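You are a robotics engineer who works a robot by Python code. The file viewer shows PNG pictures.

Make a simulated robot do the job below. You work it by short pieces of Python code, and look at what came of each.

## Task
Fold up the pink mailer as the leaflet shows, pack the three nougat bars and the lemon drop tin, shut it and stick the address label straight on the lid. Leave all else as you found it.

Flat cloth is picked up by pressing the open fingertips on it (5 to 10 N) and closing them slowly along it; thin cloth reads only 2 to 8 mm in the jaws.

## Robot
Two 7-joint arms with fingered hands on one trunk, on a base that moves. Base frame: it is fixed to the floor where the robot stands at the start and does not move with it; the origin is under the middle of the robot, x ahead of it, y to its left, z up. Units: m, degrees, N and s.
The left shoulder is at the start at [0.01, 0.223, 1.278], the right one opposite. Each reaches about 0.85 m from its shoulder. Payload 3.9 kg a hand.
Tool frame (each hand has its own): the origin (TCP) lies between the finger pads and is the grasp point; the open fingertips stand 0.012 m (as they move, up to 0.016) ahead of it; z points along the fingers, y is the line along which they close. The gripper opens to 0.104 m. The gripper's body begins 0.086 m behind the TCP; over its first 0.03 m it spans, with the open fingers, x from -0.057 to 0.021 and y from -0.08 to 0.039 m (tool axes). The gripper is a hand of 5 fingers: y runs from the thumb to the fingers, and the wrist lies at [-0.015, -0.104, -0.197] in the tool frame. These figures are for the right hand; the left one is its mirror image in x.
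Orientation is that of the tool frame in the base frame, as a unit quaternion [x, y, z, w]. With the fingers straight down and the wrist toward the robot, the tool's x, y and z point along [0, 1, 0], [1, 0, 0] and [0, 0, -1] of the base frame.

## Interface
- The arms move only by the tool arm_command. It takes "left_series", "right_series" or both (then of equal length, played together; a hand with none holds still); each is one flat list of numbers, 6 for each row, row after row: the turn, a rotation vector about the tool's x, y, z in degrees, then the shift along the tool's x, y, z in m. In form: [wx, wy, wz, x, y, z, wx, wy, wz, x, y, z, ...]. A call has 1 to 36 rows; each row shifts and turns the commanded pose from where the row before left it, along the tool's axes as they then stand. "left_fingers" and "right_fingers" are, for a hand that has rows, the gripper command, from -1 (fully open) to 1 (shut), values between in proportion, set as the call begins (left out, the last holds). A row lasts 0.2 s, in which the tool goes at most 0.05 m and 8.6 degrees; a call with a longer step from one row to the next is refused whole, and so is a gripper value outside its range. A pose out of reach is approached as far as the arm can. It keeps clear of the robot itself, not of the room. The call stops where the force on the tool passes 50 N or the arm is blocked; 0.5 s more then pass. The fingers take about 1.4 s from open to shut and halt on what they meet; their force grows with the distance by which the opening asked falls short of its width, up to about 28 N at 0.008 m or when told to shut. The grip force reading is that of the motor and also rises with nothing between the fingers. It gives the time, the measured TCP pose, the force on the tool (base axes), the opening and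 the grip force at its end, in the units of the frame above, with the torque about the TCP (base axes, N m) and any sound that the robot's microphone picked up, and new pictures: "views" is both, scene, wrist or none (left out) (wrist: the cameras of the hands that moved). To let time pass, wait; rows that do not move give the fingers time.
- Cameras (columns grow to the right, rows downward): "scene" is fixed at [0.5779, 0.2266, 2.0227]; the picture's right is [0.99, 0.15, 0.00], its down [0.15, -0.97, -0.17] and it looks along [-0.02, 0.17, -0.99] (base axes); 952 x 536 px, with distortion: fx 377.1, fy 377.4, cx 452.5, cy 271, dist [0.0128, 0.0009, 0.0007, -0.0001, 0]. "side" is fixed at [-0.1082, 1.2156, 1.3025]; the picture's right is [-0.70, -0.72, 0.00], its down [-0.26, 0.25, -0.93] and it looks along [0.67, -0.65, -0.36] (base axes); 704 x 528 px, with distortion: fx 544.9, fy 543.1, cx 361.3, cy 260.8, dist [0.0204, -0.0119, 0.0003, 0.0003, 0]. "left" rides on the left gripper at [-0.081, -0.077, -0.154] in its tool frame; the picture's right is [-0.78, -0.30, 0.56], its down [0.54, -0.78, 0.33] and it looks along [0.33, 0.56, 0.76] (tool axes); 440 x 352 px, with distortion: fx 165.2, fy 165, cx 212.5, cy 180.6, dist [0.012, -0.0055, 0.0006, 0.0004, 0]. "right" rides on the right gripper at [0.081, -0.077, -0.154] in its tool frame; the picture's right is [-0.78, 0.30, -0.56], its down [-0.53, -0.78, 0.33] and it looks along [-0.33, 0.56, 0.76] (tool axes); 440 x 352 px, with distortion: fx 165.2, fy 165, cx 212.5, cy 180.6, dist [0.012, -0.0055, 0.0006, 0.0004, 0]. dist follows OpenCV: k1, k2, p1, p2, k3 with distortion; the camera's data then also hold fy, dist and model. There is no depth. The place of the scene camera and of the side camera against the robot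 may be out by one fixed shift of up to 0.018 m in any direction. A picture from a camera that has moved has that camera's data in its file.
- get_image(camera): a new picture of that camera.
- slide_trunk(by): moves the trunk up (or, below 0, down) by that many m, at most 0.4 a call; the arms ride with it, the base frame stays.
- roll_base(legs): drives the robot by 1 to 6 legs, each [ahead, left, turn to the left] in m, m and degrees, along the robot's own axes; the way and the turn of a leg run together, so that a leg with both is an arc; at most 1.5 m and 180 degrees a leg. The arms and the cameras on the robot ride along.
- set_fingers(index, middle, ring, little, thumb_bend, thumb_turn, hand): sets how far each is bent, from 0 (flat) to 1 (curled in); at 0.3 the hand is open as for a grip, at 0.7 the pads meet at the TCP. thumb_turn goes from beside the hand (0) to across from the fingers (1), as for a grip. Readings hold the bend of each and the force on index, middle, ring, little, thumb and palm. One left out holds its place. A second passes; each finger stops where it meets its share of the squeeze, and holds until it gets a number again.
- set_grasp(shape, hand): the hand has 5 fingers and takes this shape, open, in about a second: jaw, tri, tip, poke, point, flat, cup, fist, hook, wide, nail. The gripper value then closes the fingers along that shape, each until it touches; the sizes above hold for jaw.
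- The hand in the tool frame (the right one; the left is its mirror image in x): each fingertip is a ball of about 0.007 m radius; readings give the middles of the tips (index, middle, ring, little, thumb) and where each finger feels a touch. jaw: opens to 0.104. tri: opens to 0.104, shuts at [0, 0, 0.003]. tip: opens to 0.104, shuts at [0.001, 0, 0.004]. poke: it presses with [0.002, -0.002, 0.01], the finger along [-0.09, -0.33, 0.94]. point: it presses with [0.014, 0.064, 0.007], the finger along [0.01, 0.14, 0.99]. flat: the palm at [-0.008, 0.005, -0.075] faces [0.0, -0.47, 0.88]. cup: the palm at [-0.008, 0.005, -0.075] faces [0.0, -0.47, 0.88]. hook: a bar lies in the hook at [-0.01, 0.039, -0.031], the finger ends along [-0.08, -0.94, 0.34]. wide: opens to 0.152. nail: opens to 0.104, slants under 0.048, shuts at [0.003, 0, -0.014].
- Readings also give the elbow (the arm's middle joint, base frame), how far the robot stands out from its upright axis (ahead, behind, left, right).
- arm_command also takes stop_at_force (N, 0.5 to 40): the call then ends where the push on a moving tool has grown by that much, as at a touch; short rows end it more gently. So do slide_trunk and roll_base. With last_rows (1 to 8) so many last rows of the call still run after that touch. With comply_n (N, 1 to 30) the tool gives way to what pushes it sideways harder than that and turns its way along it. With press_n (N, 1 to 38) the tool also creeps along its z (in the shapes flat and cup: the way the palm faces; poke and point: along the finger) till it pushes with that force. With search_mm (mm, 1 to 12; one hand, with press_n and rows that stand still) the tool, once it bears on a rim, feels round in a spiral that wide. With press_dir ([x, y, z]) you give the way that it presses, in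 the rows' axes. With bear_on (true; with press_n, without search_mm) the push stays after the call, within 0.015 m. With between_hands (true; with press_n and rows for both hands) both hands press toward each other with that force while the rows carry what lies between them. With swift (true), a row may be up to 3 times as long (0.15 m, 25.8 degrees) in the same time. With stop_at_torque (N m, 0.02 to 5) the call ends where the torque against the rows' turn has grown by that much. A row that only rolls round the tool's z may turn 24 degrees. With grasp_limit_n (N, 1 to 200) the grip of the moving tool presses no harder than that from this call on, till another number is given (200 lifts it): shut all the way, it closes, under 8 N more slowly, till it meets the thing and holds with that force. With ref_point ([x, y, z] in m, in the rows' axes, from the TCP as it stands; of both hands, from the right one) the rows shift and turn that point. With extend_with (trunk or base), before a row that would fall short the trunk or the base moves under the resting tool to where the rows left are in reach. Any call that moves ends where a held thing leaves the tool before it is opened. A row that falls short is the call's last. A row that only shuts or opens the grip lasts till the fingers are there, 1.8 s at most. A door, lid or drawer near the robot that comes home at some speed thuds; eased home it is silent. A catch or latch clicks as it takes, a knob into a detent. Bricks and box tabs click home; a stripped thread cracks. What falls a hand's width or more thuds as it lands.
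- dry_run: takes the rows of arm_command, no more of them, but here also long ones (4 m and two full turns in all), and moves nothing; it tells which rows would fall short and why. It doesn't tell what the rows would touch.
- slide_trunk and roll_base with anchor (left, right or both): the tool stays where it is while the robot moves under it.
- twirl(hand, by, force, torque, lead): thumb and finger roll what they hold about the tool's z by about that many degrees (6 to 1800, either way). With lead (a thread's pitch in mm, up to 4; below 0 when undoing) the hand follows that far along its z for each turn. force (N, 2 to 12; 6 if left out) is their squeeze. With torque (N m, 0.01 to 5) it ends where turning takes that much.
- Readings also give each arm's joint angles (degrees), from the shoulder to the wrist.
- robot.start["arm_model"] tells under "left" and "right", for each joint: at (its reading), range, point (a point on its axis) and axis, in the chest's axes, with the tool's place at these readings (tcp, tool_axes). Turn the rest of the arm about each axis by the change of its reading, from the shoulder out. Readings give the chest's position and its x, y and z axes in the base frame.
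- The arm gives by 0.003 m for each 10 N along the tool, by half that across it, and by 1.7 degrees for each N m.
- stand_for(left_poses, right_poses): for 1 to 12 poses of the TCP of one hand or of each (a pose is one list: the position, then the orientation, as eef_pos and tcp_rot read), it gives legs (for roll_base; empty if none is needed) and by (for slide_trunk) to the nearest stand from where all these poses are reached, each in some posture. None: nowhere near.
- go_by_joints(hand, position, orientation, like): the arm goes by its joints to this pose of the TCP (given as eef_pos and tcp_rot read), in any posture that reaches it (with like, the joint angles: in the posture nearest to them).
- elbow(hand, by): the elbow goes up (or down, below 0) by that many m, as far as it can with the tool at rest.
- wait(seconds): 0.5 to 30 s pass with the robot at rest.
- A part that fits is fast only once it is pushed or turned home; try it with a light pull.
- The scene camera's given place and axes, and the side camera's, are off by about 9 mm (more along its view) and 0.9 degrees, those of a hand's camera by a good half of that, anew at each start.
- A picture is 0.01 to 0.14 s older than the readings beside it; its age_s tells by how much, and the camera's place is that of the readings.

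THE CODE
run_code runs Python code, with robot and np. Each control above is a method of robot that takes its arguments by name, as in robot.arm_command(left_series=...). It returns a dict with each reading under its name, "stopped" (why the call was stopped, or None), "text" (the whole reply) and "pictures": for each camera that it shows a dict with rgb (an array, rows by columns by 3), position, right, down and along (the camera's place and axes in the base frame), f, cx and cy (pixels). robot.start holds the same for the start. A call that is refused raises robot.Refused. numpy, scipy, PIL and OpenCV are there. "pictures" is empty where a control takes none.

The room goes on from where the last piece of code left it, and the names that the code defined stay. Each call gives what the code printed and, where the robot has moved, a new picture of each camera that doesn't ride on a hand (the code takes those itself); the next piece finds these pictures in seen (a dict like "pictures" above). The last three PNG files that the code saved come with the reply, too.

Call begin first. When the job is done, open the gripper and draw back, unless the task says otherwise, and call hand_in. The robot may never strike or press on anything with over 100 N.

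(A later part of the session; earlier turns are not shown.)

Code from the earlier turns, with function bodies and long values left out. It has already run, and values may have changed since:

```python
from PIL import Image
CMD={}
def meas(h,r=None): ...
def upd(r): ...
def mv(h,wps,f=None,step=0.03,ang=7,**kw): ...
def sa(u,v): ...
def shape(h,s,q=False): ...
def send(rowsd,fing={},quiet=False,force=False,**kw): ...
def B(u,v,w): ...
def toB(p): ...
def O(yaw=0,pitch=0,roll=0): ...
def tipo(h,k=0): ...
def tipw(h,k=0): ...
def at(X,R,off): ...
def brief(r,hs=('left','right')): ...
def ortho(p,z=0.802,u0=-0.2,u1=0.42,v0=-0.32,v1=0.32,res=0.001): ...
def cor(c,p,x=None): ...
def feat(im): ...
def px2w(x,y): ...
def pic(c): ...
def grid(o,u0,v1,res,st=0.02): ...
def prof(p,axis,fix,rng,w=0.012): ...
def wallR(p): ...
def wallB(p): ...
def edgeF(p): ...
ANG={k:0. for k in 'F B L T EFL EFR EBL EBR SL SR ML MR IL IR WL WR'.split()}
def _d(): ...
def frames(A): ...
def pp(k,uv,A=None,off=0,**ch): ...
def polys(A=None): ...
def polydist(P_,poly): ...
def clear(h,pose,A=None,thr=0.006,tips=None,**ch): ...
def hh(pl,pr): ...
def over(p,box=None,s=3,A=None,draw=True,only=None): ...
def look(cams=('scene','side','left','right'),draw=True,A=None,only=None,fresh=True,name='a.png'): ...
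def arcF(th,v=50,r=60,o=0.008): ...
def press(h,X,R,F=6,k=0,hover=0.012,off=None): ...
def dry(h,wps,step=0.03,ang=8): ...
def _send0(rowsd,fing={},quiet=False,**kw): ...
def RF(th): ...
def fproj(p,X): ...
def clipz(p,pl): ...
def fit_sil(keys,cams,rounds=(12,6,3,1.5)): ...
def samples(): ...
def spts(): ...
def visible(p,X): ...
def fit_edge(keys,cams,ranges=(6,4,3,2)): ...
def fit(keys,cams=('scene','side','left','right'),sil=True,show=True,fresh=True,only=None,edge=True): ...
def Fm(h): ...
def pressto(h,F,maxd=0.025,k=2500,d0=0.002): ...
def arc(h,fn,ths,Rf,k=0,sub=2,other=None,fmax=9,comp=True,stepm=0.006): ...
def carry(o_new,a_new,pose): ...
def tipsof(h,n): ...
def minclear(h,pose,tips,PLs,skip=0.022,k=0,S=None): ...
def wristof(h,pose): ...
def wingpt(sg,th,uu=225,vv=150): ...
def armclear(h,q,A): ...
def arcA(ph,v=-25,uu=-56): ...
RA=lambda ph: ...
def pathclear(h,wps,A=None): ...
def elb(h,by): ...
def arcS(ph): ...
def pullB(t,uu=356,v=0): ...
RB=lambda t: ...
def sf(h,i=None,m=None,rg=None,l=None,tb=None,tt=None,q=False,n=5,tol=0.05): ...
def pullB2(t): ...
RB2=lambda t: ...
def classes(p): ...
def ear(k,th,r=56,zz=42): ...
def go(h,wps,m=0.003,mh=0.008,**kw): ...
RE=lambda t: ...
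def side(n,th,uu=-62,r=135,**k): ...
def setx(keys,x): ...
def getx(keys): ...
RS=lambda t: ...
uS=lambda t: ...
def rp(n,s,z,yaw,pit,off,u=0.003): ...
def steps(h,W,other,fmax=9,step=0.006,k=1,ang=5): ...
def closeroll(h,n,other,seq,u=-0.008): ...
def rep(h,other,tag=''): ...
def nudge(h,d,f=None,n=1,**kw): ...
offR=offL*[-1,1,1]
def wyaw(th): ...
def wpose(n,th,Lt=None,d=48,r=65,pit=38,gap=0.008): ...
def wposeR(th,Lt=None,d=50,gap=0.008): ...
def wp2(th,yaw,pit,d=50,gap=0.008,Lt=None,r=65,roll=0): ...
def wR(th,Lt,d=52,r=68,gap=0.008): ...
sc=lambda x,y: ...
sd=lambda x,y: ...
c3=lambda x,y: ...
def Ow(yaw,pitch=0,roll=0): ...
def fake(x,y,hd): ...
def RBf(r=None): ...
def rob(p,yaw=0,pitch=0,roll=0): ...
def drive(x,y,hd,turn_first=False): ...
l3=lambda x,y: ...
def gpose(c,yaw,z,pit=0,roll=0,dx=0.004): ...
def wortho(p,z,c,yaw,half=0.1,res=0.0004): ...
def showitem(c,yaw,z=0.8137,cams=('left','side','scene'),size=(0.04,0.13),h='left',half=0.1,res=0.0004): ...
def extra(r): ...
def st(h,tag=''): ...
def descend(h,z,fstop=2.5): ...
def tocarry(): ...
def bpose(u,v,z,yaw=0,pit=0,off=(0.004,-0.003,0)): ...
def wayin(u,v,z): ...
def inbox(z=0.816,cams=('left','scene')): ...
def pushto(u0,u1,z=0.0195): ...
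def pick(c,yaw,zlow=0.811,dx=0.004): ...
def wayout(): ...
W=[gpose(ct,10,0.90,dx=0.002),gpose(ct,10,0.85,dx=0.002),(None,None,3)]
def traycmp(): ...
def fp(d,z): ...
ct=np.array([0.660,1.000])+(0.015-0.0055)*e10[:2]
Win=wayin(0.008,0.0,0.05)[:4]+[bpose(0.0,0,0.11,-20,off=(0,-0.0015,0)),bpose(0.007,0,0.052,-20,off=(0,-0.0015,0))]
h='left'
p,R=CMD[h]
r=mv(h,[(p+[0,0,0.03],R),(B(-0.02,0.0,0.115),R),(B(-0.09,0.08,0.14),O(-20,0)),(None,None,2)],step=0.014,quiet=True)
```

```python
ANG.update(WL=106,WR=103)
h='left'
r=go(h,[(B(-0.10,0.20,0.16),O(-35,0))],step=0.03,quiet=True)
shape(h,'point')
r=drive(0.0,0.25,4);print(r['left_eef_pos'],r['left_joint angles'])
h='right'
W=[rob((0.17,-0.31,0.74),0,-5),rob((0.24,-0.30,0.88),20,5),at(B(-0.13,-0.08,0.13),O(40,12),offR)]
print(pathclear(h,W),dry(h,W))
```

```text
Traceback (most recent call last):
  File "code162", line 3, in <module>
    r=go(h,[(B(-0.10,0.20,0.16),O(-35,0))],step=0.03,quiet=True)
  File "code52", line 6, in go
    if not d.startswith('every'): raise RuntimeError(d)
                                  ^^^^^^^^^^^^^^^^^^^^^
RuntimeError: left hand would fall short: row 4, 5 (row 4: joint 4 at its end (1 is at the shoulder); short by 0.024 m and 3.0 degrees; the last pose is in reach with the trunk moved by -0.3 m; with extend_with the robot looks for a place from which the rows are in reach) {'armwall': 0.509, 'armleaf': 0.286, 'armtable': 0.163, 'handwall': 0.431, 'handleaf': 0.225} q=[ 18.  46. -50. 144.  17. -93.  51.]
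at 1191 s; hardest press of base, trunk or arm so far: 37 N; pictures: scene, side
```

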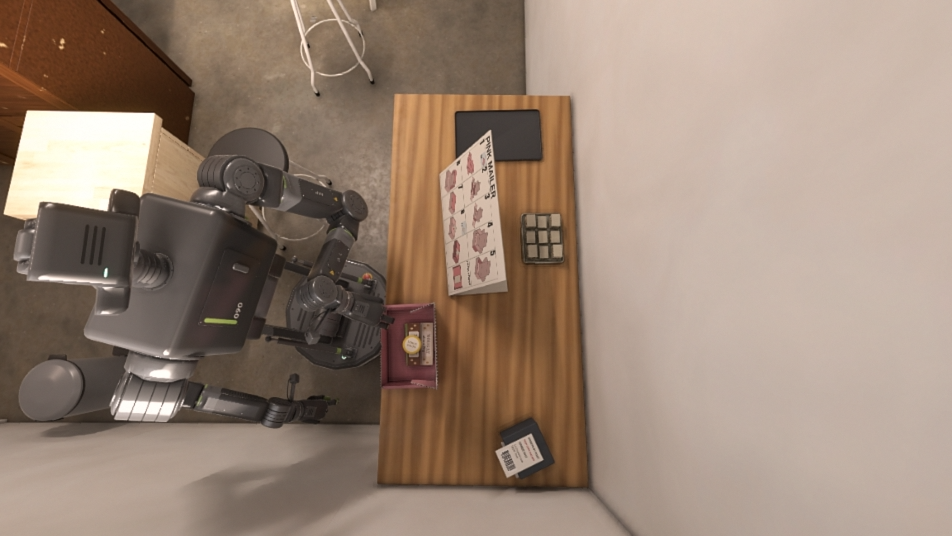

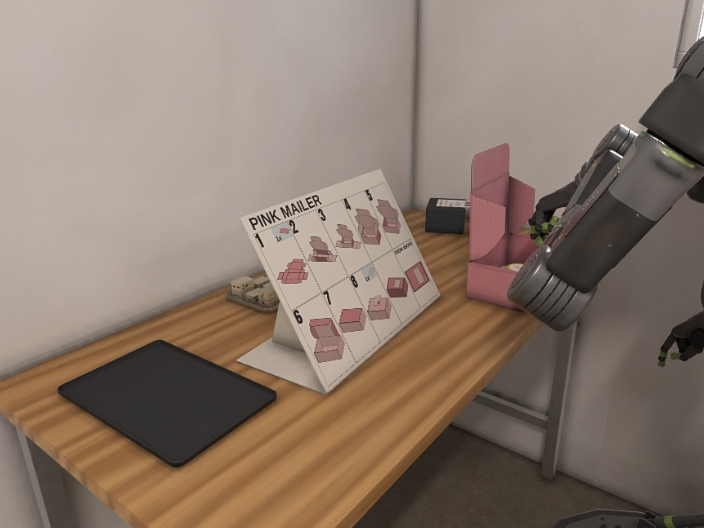

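```python
h='left'
r=drive(-0.005,0.25,4);print(r['left_eef_pos'],r['left_joint angles'])
print(clear(h,meas(h),thr=0.05))
shape(h,'point')
h='right'
W=[rob((0.17,-0.31,0.74),0,-5),rob((0.24,-0.30,0.88),20,5),at(B(-0.13,-0.08,0.13),O(40,12),offR)]
print(pathclear(h,W),dry(h,W))
```

```text
[-0.0092, 0.2528, 4.1] None ['hardest press of base, trunk or arm so far: 37 N', 'stops so far: 1']
[0.3016, 0.2887, 0.9403] [26.0, 15.3, -62.2, 130.6, -1.7, -110.1, 59.6]
{}
point [0.29, 1.0, 1.0, 1.0, 0.99, 0.87] [[-0.0135, 0.0628, -0.0002], [0.0099, -0.0065, -0.0574], [0.025, -0.0104, -0.0634], [0.0369, -0.0097, -0.067], [-0.0185, 0.0314, -0.0275]]
((0.0631, 'F', 'idx', '47/48'), 0.18) every row is in reach {'armwall': 0.01, 'armleaf': 0.569, 'armtable': 0.259, 'handwall': 0.112, 'handleaf': 0.364} q=[-29.  56.   8. 129.  73. -46. -29.]
at 1195 s; hardest press of base, trunk or arm so far: 37 N; pictures: scene, side
```

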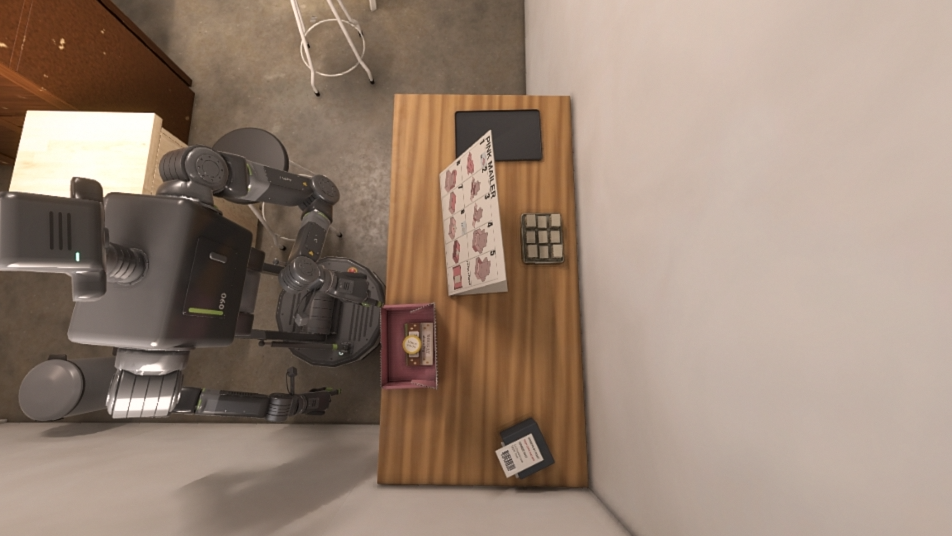

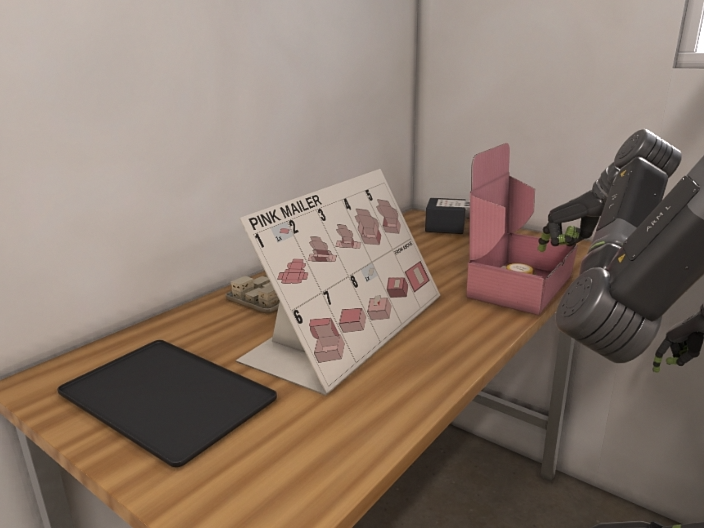

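```python
r=drive(-0.01,0.29,3)
offL=np.array([-0.0140,0.0627,-0.0002]);offR=offL*[-1,1,1]
def lidpull(L,s=45,v=78,gap=0.008,T=None):
    ch={'L':L}
    if T is not None: ch['T']=T
    return at(pp('T',(305+s,v),off=-gap,**ch),O(np.interp(L,[0,60],[-75,-50]),np.interp(L,[0,60],[15,8])),offL)
for L in (3,20,40,60): print(L,clear('left',lidpull(L),thr=0.01,L=L))
Pa=lidpull(3,v=150,gap=-0.04);Pb=lidpull(3,v=150,gap=0.025);Pc=lidpull(3,gap=0.022)
print(pathclear('left',[Pa,Pb,Pc]),dry('left',[Pa,Pb,Pc]));print(dry('left',[Pa,Pb,Pc]+[lidpull(L) for L in (20,40,60)]))
for yaw,pit,v in ((-75,-10,0.09),(-65,-10,0.09),(-60,-20,0.085),(-80,-5,0.08)):
    Ps=at(B(0.0895,v,0.042),O(yaw,pit),offL)
    print(yaw,pit,v,clear('left',Ps,thr=0.01,L=63),dry('left',[Ps]))
h='right'
W=[rob((0.17,-0.31,0.74),0,-5),rob((0.26,-0.28,0.86),15,5),at(B(-0.125,0.0,0.10),O(35,15),offR)]
print(pathclear(h,W),dry(h,W))
```

```text
[-0.0121, 0.2895, 3.1] None ['hardest press of base, trunk or arm so far: 37 N', 'stops so far: 1']
3 {'T:idx': -4, 'T:thumb': 2}
20 {'T:idx': 0, 'T:thumb': 1}
40 {'T:idx': 0, 'T:thumb': -1}
60 {'T:idx': 0, 'T:thumb': 6}
((0.0014, 'T', 'thumb', '45/46'), 0.333) every row is in reach {'armwall': 0.581, 'armleaf': 0.196, 'armtable': 0.204, 'handwall': 0.383, 'handleaf': 0.114} q=[ 57.  24. -46.  86.  75. -65. -23.]
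every row is in reach {'armwall': 0.581, 'armleaf': 0.196, 'armtable': 0.204, 'handwall': 0.383, 'handleaf': 0.114} q=[ 39.  26. -60. 132.  25. -83.  37.]
-75 -10 0.09 {'B:idx': -2, 'B:thumb': -2, 'L:idx': -1, 'L:thumb': 0, 'EBL:thumb': -5, 'SL:thumb': -1, 'ML:thumb': -1, 'IL:thumb': -3, 'WL:thumb': -2} every row is in reach {'armwall': 0.566, 'armleaf': 0.122, 'armtable': 0.202, 'handwall': 0.399, 'handleaf': 0.034} q=[ 52.  15. -60.  67.  62. -66. -27.]
-65 -10 0.09 {'B:idx': -1, 'B:thumb': 2, 'L:idx': -1, 'L:thumb': 1, 'EBL:thumb': -2, 'SL:thumb': -1, 'ML:thumb': -2, 'IL:thumb': -6, 'WL:idx': 9, 'WL:thumb': -4} every row is in reach {'armwall': 0.564, 'armleaf': 0.142, 'armtable': 0.202, 'handwall': 0.408, 'handleaf': 0.044} q=[ 49.  16. -59.  74.  53. -66. -12.]
-60 -20 0.085 {'B:idx': 1, 'B:mid': 7, 'B:thumb': 1, 'L:idx': 2, 'L:thumb': -3, 'EBL:mid': 7, 'EBL:thumb': 9, 'SL:mid': 8, 'SL:thumb': 9, 'ML:thumb': 5, 'IL:thumb': 5, 'WL:thumb': -2} every row is in reach {'armwall': 0.54, 'armleaf': 0.144, 'armtable': 0.2, 'handwall': 0.406, 'handleaf': 0.05} q=[ 52.   9. -57.  67.  47. -78.  -6.]
-80 -5 0.08 {'B:idx': -2, 'B:thumb': -4, 'L:idx': -1, 'L:thumb': -1, 'EBL:thumb': -2, 'SL:thumb': -3, 'ML:thumb': -1, 'IL:thumb': 0, 'WL:thumb': -3} every row is in reach {'armwall': 0.567, 'armleaf': 0.108, 'armtable': 0.203, 'handwall': 0.395, 'handleaf': 0.03} q=[ 53.  15. -61.  64.  69. -61. -36.]
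((0.0421, 'F', 'idx', '46/47'), 0.152) every row is in reach {'armwall': 0.104, 'armleaf': 0.519, 'armtable': 0.263, 'handwall': 0.2, 'handleaf': 0.304} q=[-27.  42.  -0. 130.  56. -46. -25.]
at 1197 s; hardest press of base, trunk or arm so far: 37 N; pictures: scene, side
```

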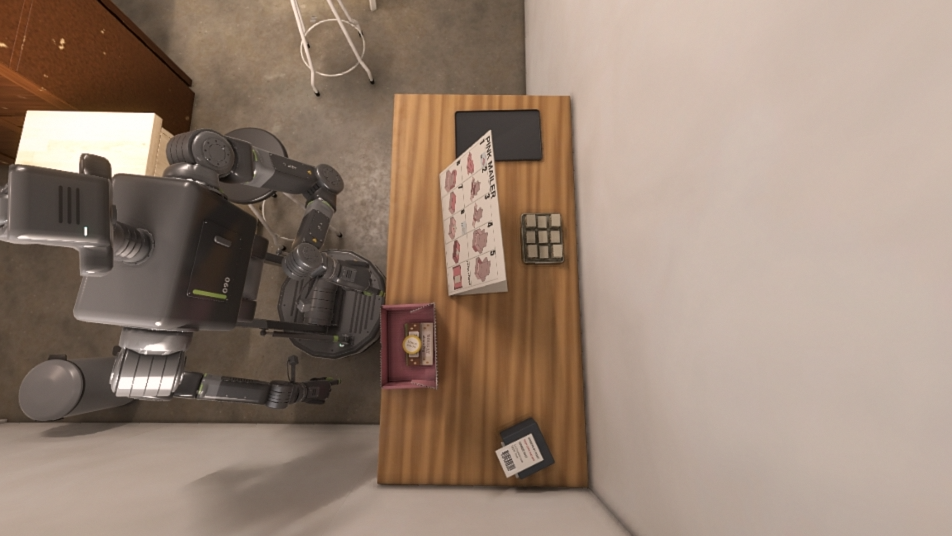

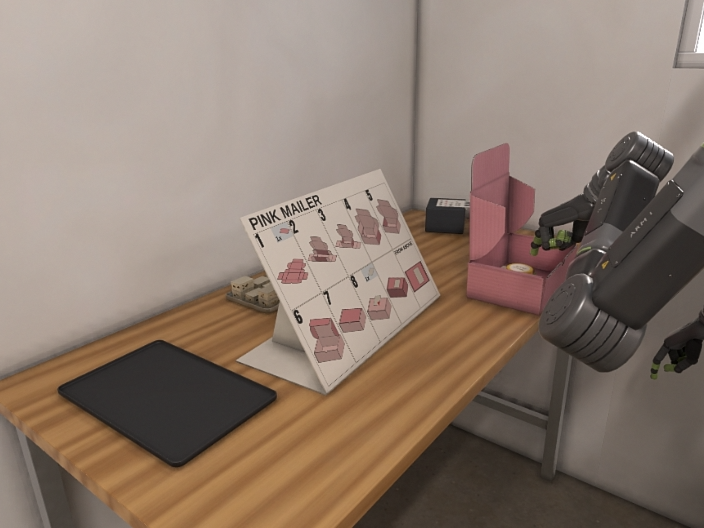

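```python
h='left'
Pc=lidpull(3,v=84,gap=0.020)
r=go(h,[Pa],step=0.025,quiet=True);print(r['left_joint angles'])
h='right'
r=go(h,W,step=0.03,quiet=True);print(r['right_joint angles'],r['right_elbow'])
shape(h,'point')
fit('x y a F B L T WL WR',sil=False,show=False)
Pst=at(pp('F',(-77-60,60),off=-0.0095),O(35,15),offR)
print(toB(Pst[0]+Pst[1]@offR),clear(h,Pst,thr=0.01))
r=go(h,[at(B(-0.105,0.06,0.07),O(35,15),offR),Pst],step=0.012,m=0.0,quiet=True);st(h)
h='left'
print(pathclear(h,[Pb,Pc]))
r=go(h,[Pb,Pc],step=0.015,m=0.0,quiet=True);st(h)
look()
```

```text
[47.7, 36.9, -39.0, 105.2, 76.9, -67.3, -18.4]
[-26.7, 42.0, 0.3, 130.2, 56.5, -46.3, -25.0] [-0.0651, -0.1571, 1.0372]
point [0.29, 1.0, 1.0, 1.0, 0.99, 0.88] [[0.0129, 0.0619, 0.0001], [-0.0097, -0.0065, -0.0571], [-0.0244, -0.0098, -0.0642], [-0.0371, -0.0103, -0.067], [0.0171, 0.0304, -0.027]]
fit (1386, 0.51) [0.4526 0.1753 0.8   ] 11.34 {'F': 87.7, 'B': 85.9, 'L': 1.6, 'T': -2.4, 'EFL': 90.0, 'EFR': 90.0, 'EBL': 90.0, 'EBR': 90.0, 'SL': 90.0, 'SR': 90.0, 'ML': 90.0, 'MR': 90.0, 'IL': 90.0, 'IR': 90.0, 'WL': 106.8, 'WR': 104.7}
[-0.0889  0.06    0.0606] {'F:idx': 1}
 pos [0.3239, 0.1637, 0.8447] F [-0.3 -0.4  0. ] ff [0.7, 0.0, 0.0, 0.1, 0.1, 0.1] gap 0.0959 tipz [np.float64(0.8604), np.float64(0.8982), np.float64(0.9042), np.float64(0.8786)] 
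((0.005, 'T', 'thumb', '17/18'), 0.243)
 pos [0.5306, 0.3404, 1.0559] F [ 0.  -0.2 -0.4] ff [0.0, 0.1, 0.1, 0.0, 0.0, 0.0] gap 0.0962 tipz [np.float64(1.0721), np.float64(1.1097), np.float64(1.1145), np.float64(1.0905)]
at 1210 s; hardest press of base, trunk or arm so far: 37 N; pictures: scene, side, a.png
```

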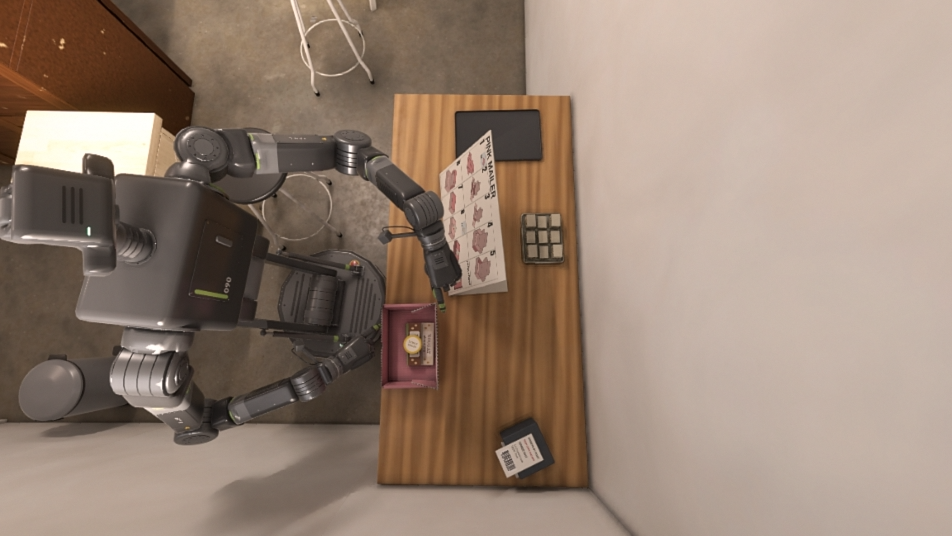

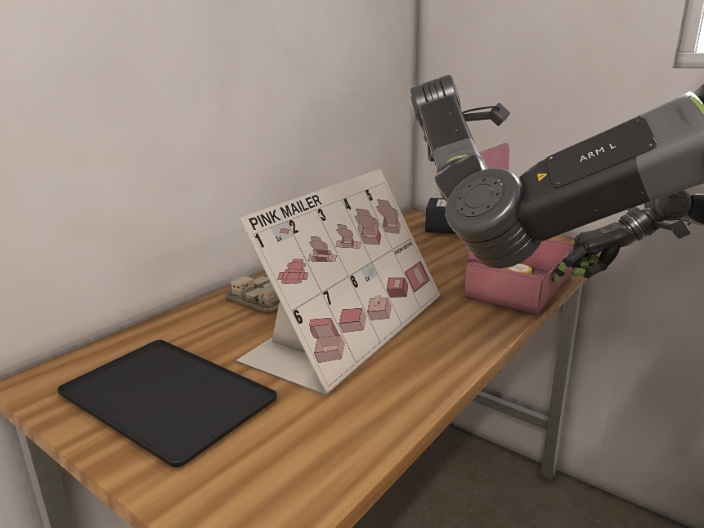

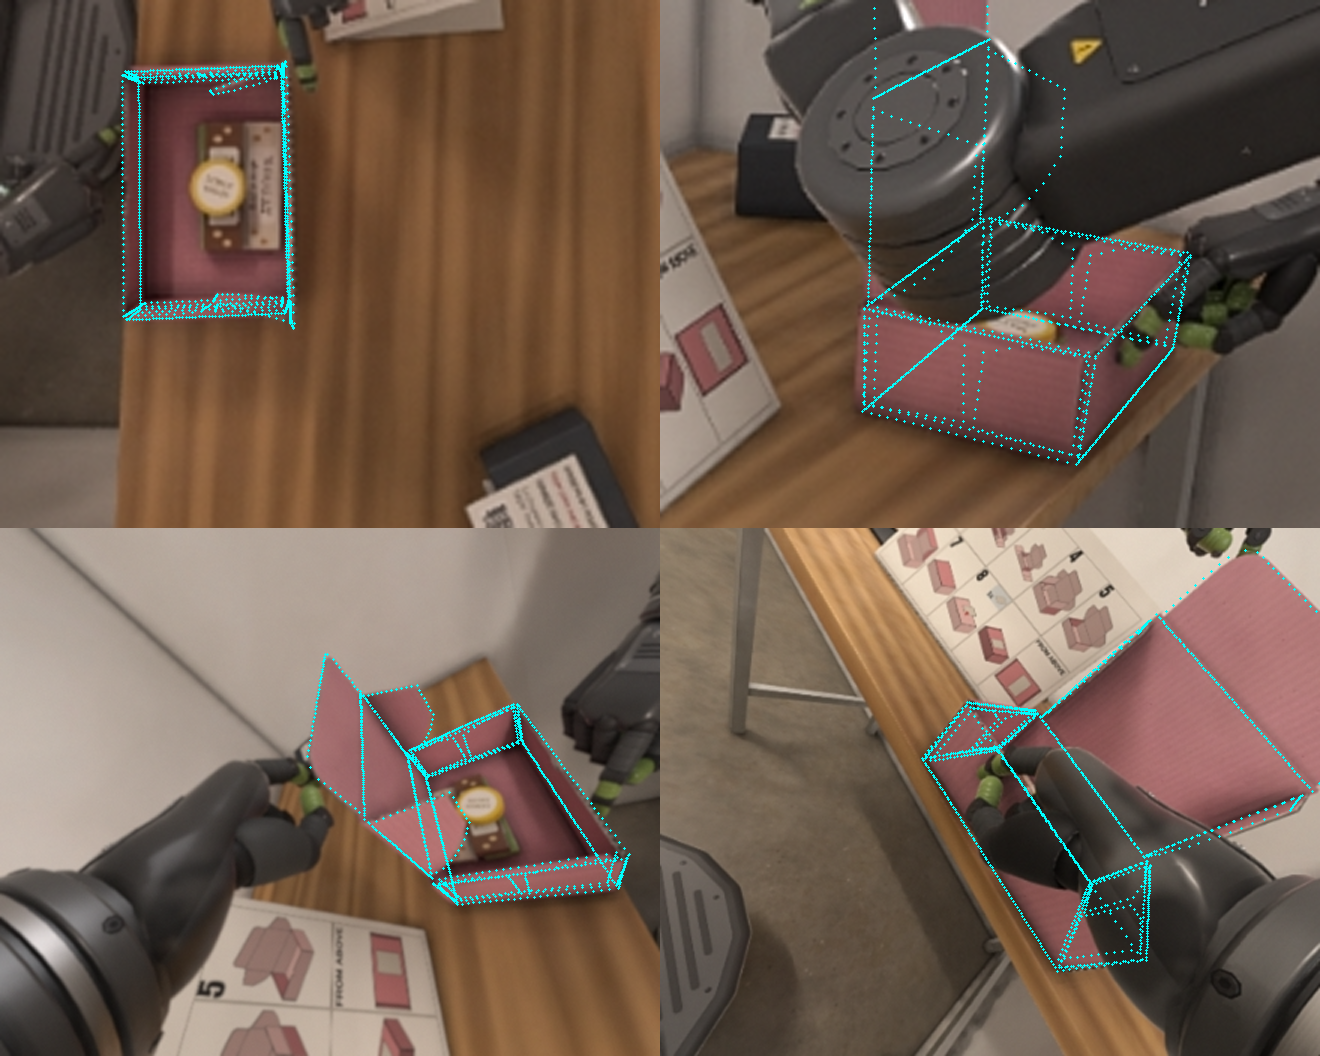

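```python
fit('x y a',sil=False,show=False,fresh=False)
h='left'
ok=steps(h,[lidpull(L,v=82,T=0) for L in (2,12,24,36,48)],'right',k=0,fmax=4,step=0.01)
ANG['L']=44;ANG['T']=8
fit('x y a B L T',sil=True)
```

```text
fit (1530, 0.52) [0.4561 0.1766 0.8   ] 10.48 {'F': 87.7, 'B': 85.9, 'L': 1.6, 'T': -2.4, 'EFL': 90.0, 'EFR': 90.0, 'EBL': 90.0, 'EBR': 90.0, 'SL': 90.0, 'SR': 90.0, 'ML': 90.0, 'MR': 90.0, 'IL': 90.0, 'IR': 90.0, 'WL': 106.8, 'WR': 104.7}
tip [ 98.  84. 272.] th [ 83. 118. 291.] F [0.3 0.4 0.4] [0.1, 0.0, 0.0, 0.0, 0.0, 0.1] o [-0.  -0.6  0.3] 
tip [ 63.  85. 271.] th [ 45. 117. 290.] F [ 0.6 -0.2  0. ] [0.8, 0.0, 0.1, 0.0, 0.1, 0.1] o [-0.  -0.1 -0. ] 
tip [ 26.  81. 264.] th [  6. 112. 285.] F [ 1.2  0.4 -0.1] [1.1, 0.1, 0.1, 0.0, 0.0, 0.0] o [-0.8  0.2  0.3] 
tip [-14.  79. 250.] th [-35. 108. 272.] F [1.7 0.5 0.7] [1.0, 0.0, 0.0, 0.1, 0.1, 0.0] o [-1.9 -0.4 -0.7] 
tip [-47.  82. 226.] th [-72. 109. 248.] F [ 0.6 -0.6  1.3] [1.4, 0.1, 0.0, 0.0, 0.1, 0.0] o [-2.1  0.  -0.6] 
fit (957, 0.53) [0.4539 0.178  0.8   ] 10.67 {'F': 87.7, 'B': 85.7, 'L': 47.8, 'T': 2.5, 'EFL': 90.0, 'EFR': 90.0, 'EBL': 90.0, 'EBR': 90.0, 'SL': 90.0, 'SR': 90.0, 'ML': 90.0, 'MR': 90.0, 'IL': 90.0, 'IR': 90.0, 'WL': 106.8, 'WR': 104.7}
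at 1218 s; hardest press of base, trunk or arm so far: 37 N; pictures: scene, side, a.png
```

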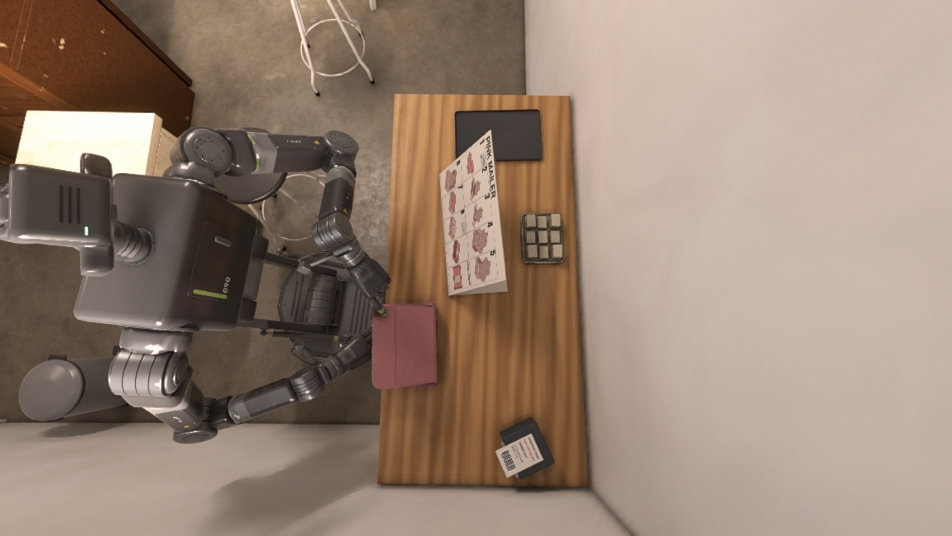

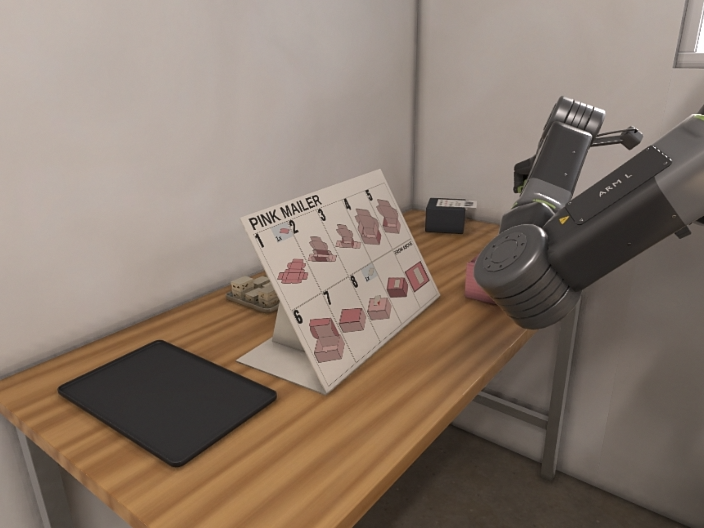

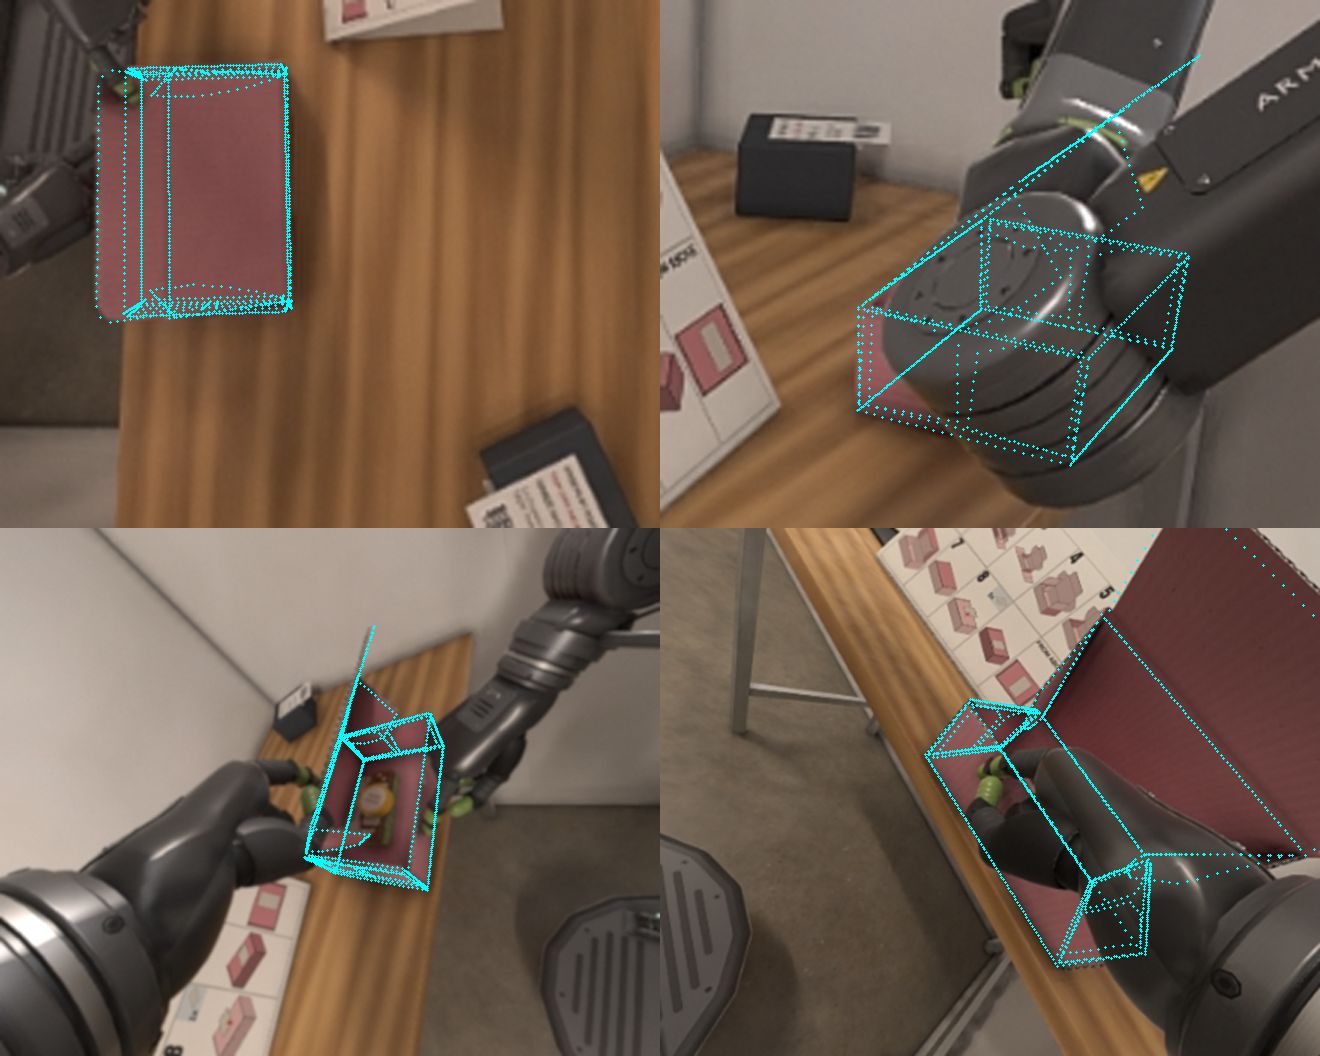

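```python
h='left'
def lidpull(L,s=45,v=82,gap=0.008,T=3):
    return at(pp('T',(305+s,v),off=-gap,L=L,T=T),O(np.interp(L,[0,60,90],[-75,-50,-45]),np.interp(L,[0,60,90],[15,8,0])),offL)
ok=steps(h,[lidpull(57)],'right',k=0,fmax=4,step=0.01)
h='right'
Pr=at(B(-0.115,-0.02,0.06),O(35,15),offR);Pr2=at(B(-0.16,-0.08,0.07),O(35,10),offR)
print(dry(h,[Pr]));print(dry(h,[Pr,Pr2]))
print(dry('left',[lidpull(L) for L in (70,80,92)]),[hh(lidpull(92),q) for q in (Pr,Pr2)],[clear(h,q,thr=0.03,L=L,T=3) for q in (Pr,Pr2) for L in (70,80,92)])
```

```text
tip [-70.  83. 200.] th [-95. 107. 223.] F [ 1.  -0.5  0.7] [1.0, 0.0, 0.0, 0.1, 0.0, 0.0] o [-0.6  0.   0.1] 
every row is in reach {'armwall': 0.105, 'armleaf': 0.463, 'armtable': 0.218, 'handwall': 0.186, 'handleaf': 0.251} q=[-25.  42.  -4. 122.  59. -40. -31.]
every row is in reach {'armwall': 0.065, 'armleaf': 0.463, 'armtable': 0.218, 'handwall': 0.133, 'handleaf': 0.251} q=[-39.  52.  10. 124.  71. -39. -35.]
every row is in reach {'armwall': 0.575, 'armleaf': 0.33, 'armtable': 0.209, 'handwall': 0.478, 'handleaf': 0.255} q=[ 26.  24. -67. 127.  12. -83.  39.] [0.093, 0.156] [{'F:idx': 26}, {'F:idx': 26, 'T:palm': 0, 'T:idx': 14, 'T:lit': 1, 'T:ring': 4, 'T:mid': 9}, {'F:idx': 26, 'T:palm': 17, 'T:idx': -5, 'T:lit': -7, 'T:ring': -7, 'T:mid': -4, 'T:thumb': 1}, {}, {'T:idx': 30}, {'T:idx': 12}]
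at 1221 s; hardest press of base, trunk or arm so far: 37 N; pictures: scene, side
```

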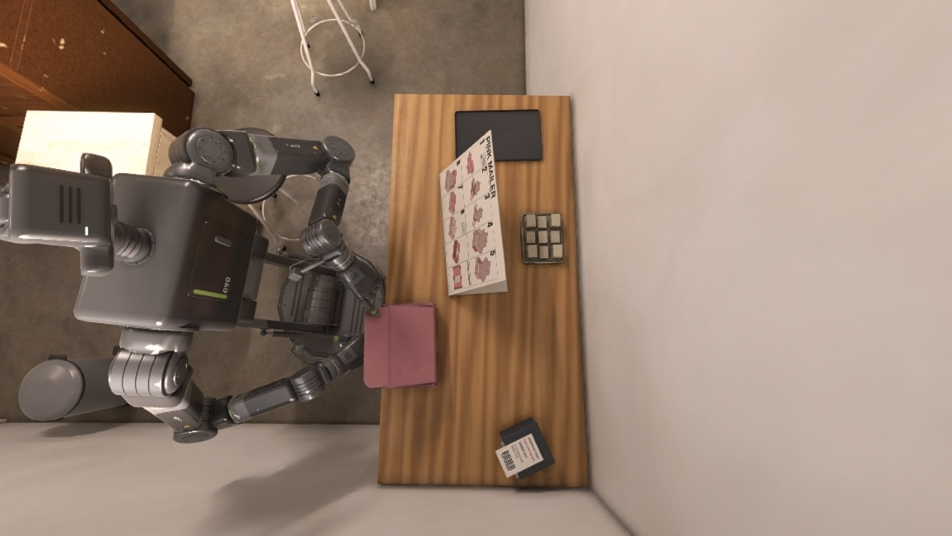

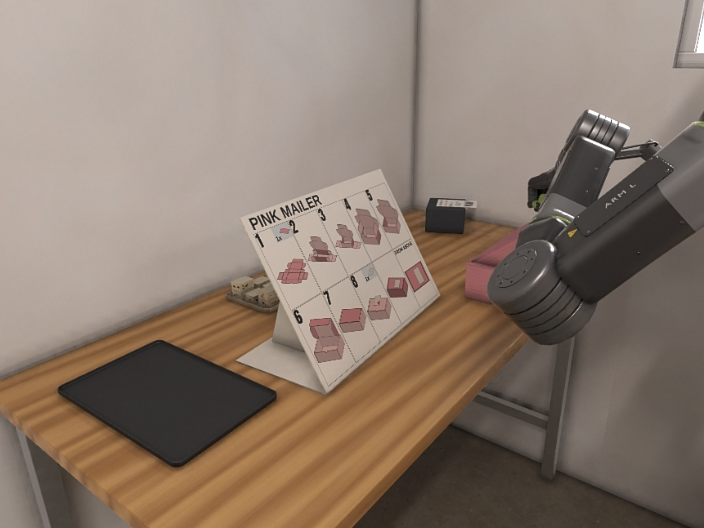

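```python
h='right'
Pr2=at(B(-0.172,-0.05,0.07),O(35,8),offR)
r=go(h,[at(B(-0.12,0.02,0.06),O(35,15),offR),Pr2],step=0.02,quiet=True);print(r['right_joint angles'])
h='left'
ok=steps(h,[lidpull(L) for L in (68,78,86,92)],'right',k=0,fmax=4,step=0.008)
ANG['L']=91;ANG['T']=4
fit('x y a B L T',sil=True)
```

```text
[-38.3, 48.4, 7.4, 129.3, 61.0, -43.1, -27.8]
tip [-90.  83. 169.] th [-117.  106.  194.] F [0.6 0.2 0.4] [0.9, 0.0, 0.1, 0.1, 0.1, 0.1] o [-0.4  0.1  0.2] 
tip [-105.   84.  139.] th [-130.  104.  165.] F [1.  0.  0.6] [0.8, 0.0, 0.0, 0.0, 0.0, 0.1] o [ 0.1 -0.2 -0.1] 
tip [-109.   85.  111.] th [-135.  103.  138.] F [ 0.2 -0.2  0.6] [0.8, 0.0, 0.0, 0.1, 0.1, 0.1] o [ 0.2  0.  -0.1] 
tip [-113.   83.   90.] th [-138.  101.  118.] F [ 0.4 -0.2  1. ] [0.8, 0.1, 0.0, 0.0, 0.0, 0.1] o [-0.   0.2 -0.1] 
fit (1288, 0.51) [0.4554 0.1773 0.8   ] 10.83 {'F': 87.7, 'B': 88.9, 'L': 88.6, 'T': 4.6, 'EFL': 90.0, 'EFR': 90.0, 'EBL': 90.0, 'EBR': 90.0, 'SL': 90.0, 'SR': 90.0, 'ML': 90.0, 'MR': 90.0, 'IL': 90.0, 'IR': 90.0, 'WL': 106.8, 'WR': 104.7}
at 1230 s; hardest press of base, trunk or arm so far: 37 N; pictures: scene, side, a.png
```

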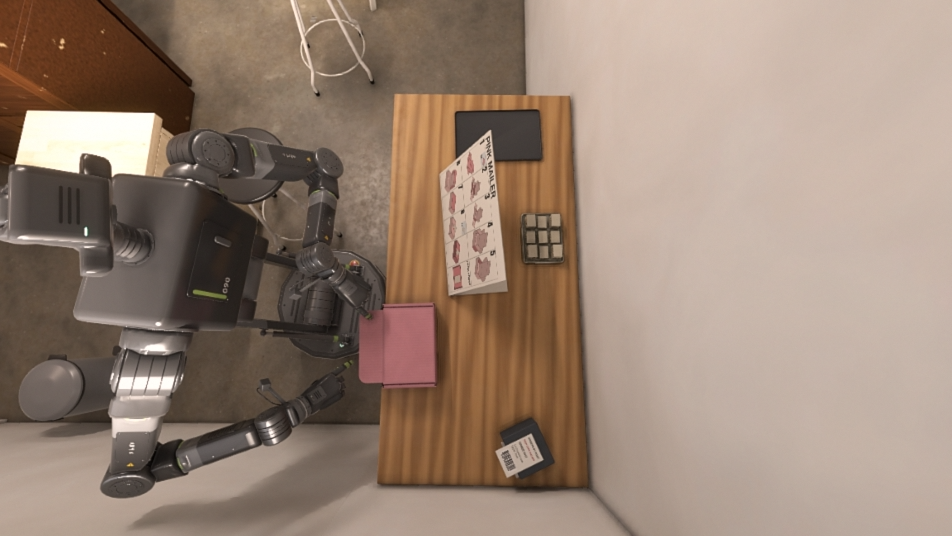

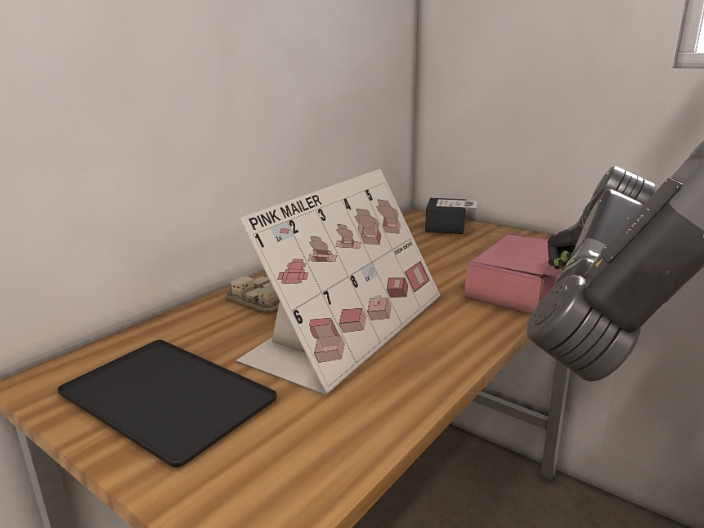

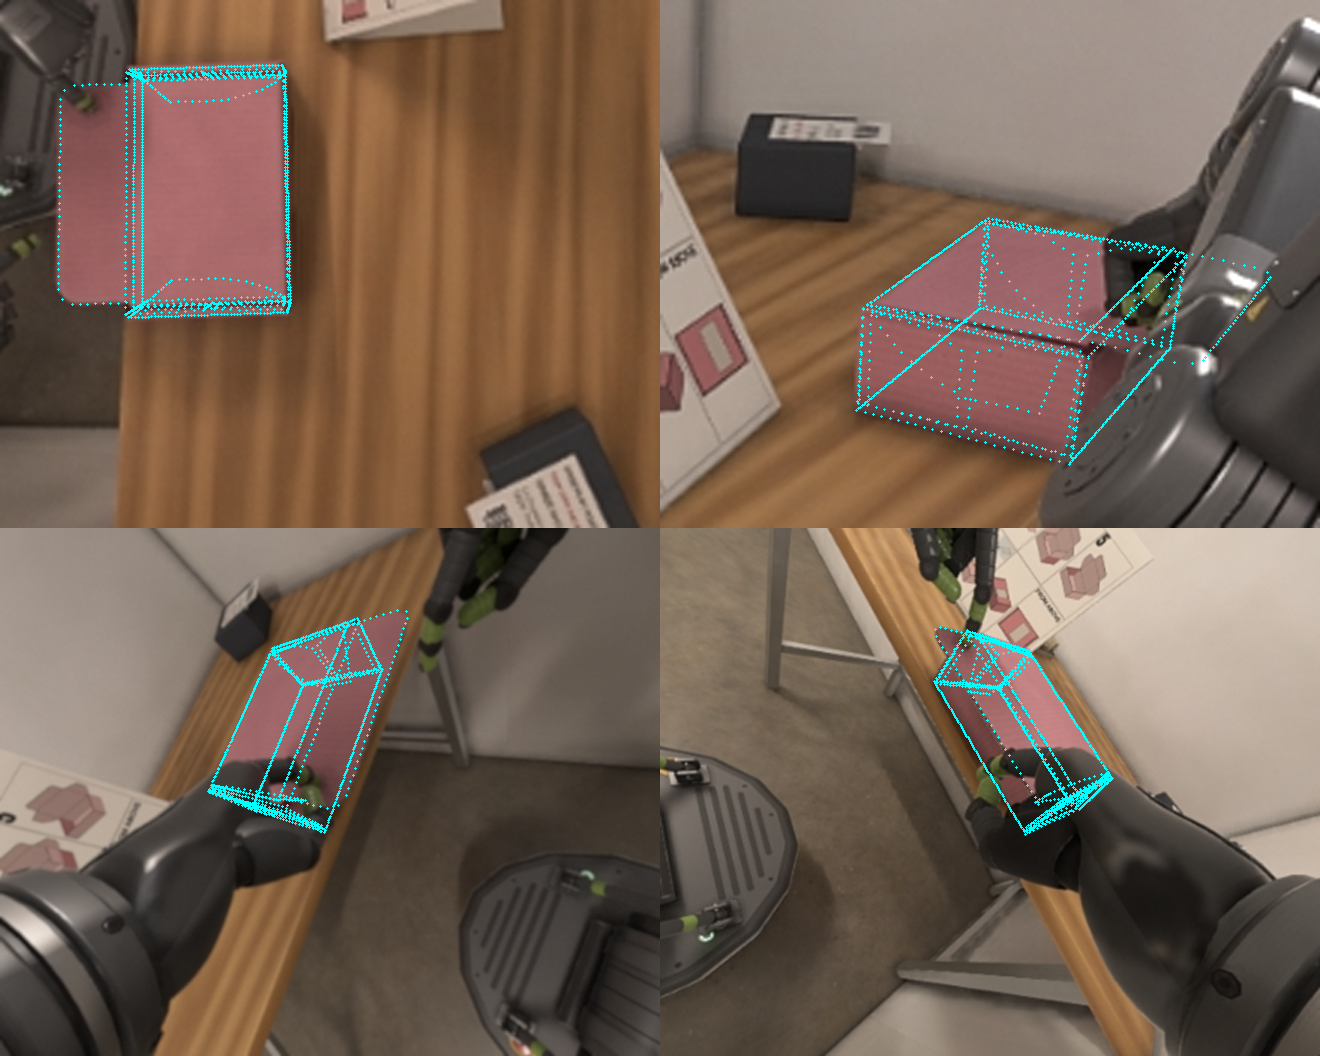

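```python
h='left'
ANG['B']=87
ok=steps(h,[at(B(-0.111,0.083,0.0855),CMD[h][1],offL)],'right',k=0,fmax=4,step=0.003)
for i in range(3):
    r=upd(robot.wait(seconds=10));print(r['left_finger forces'],r.get('left_mean force'))
ok=steps(h,[lidpull(L) for L in (84,74,64,54)],'right',k=0,fmax=4,step=0.008)
ANG['L']=65;ANG['T']=2
fit('x y a B L T',sil=True)
```

```text
tip [-113.   84.   86.] th [-138.  103.  113.] F [-1.5  0.8  3.6] [3.0, 0.1, 0.0, 0.0, 0.0, 0.0] o [-0.1  0.1 -0.1] 
halt
[3.3, 0.0, 0.0, 0.0, 0.1, 0.0] [-1.2, -0.14, 3.06]
[3.4, 0.0, 0.0, 0.0, 0.0, 0.0] [-0.66, -0.41, 3.23]
[3.1, 0.0, 0.1, 0.0, 0.0, 0.0] [-0.54, -0.11, 3.24]
tip [-109.   84.  114.] th [-135.  103.  141.] F [-0.2  0.3  0.4] [0.3, 0.1, 0.0, 0.0, 0.0, 0.0] o [-0.1 -0.1 -0. ] 
tip [-101.   84.  147.] th [-127.  106.  172.] F [0.2 0.  0.3] [0.0, 0.0, 0.1, 0.1, 0.0, 0.0] o [ 0.  -0.2 -0. ] 
tip [-86.  83. 177.] th [-111.  106.  201.] F [0.6 0.1 0. ] [0.0, 0.0, 0.0, 0.0, 0.0, 0.1] o [-0.2  0.2 -0.1] 
tip [-66.  85. 205.] th [-91. 110. 227.] F [-0.3  0.1  0.3] [0.0, 0.1, 0.0, 0.0, 0.1, 0.1] o [-0.2 -0.2  0. ] 
fit (1120, 0.52) [0.4547 0.1783 0.8   ] 11.08 {'F': 87.7, 'B': 89.0, 'L': 78.5, 'T': -5.6, 'EFL': 90.0, 'EFR': 90.0, 'EBL': 90.0, 'EBR': 90.0, 'SL': 90.0, 'SR': 90.0, 'ML': 90.0, 'MR': 90.0, 'IL': 90.0, 'IR': 90.0, 'WL': 106.8, 'WR': 104.7}
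at 1268 s; hardest press of base, trunk or arm so far: 37 N; pictures: scene, side, a.png
```

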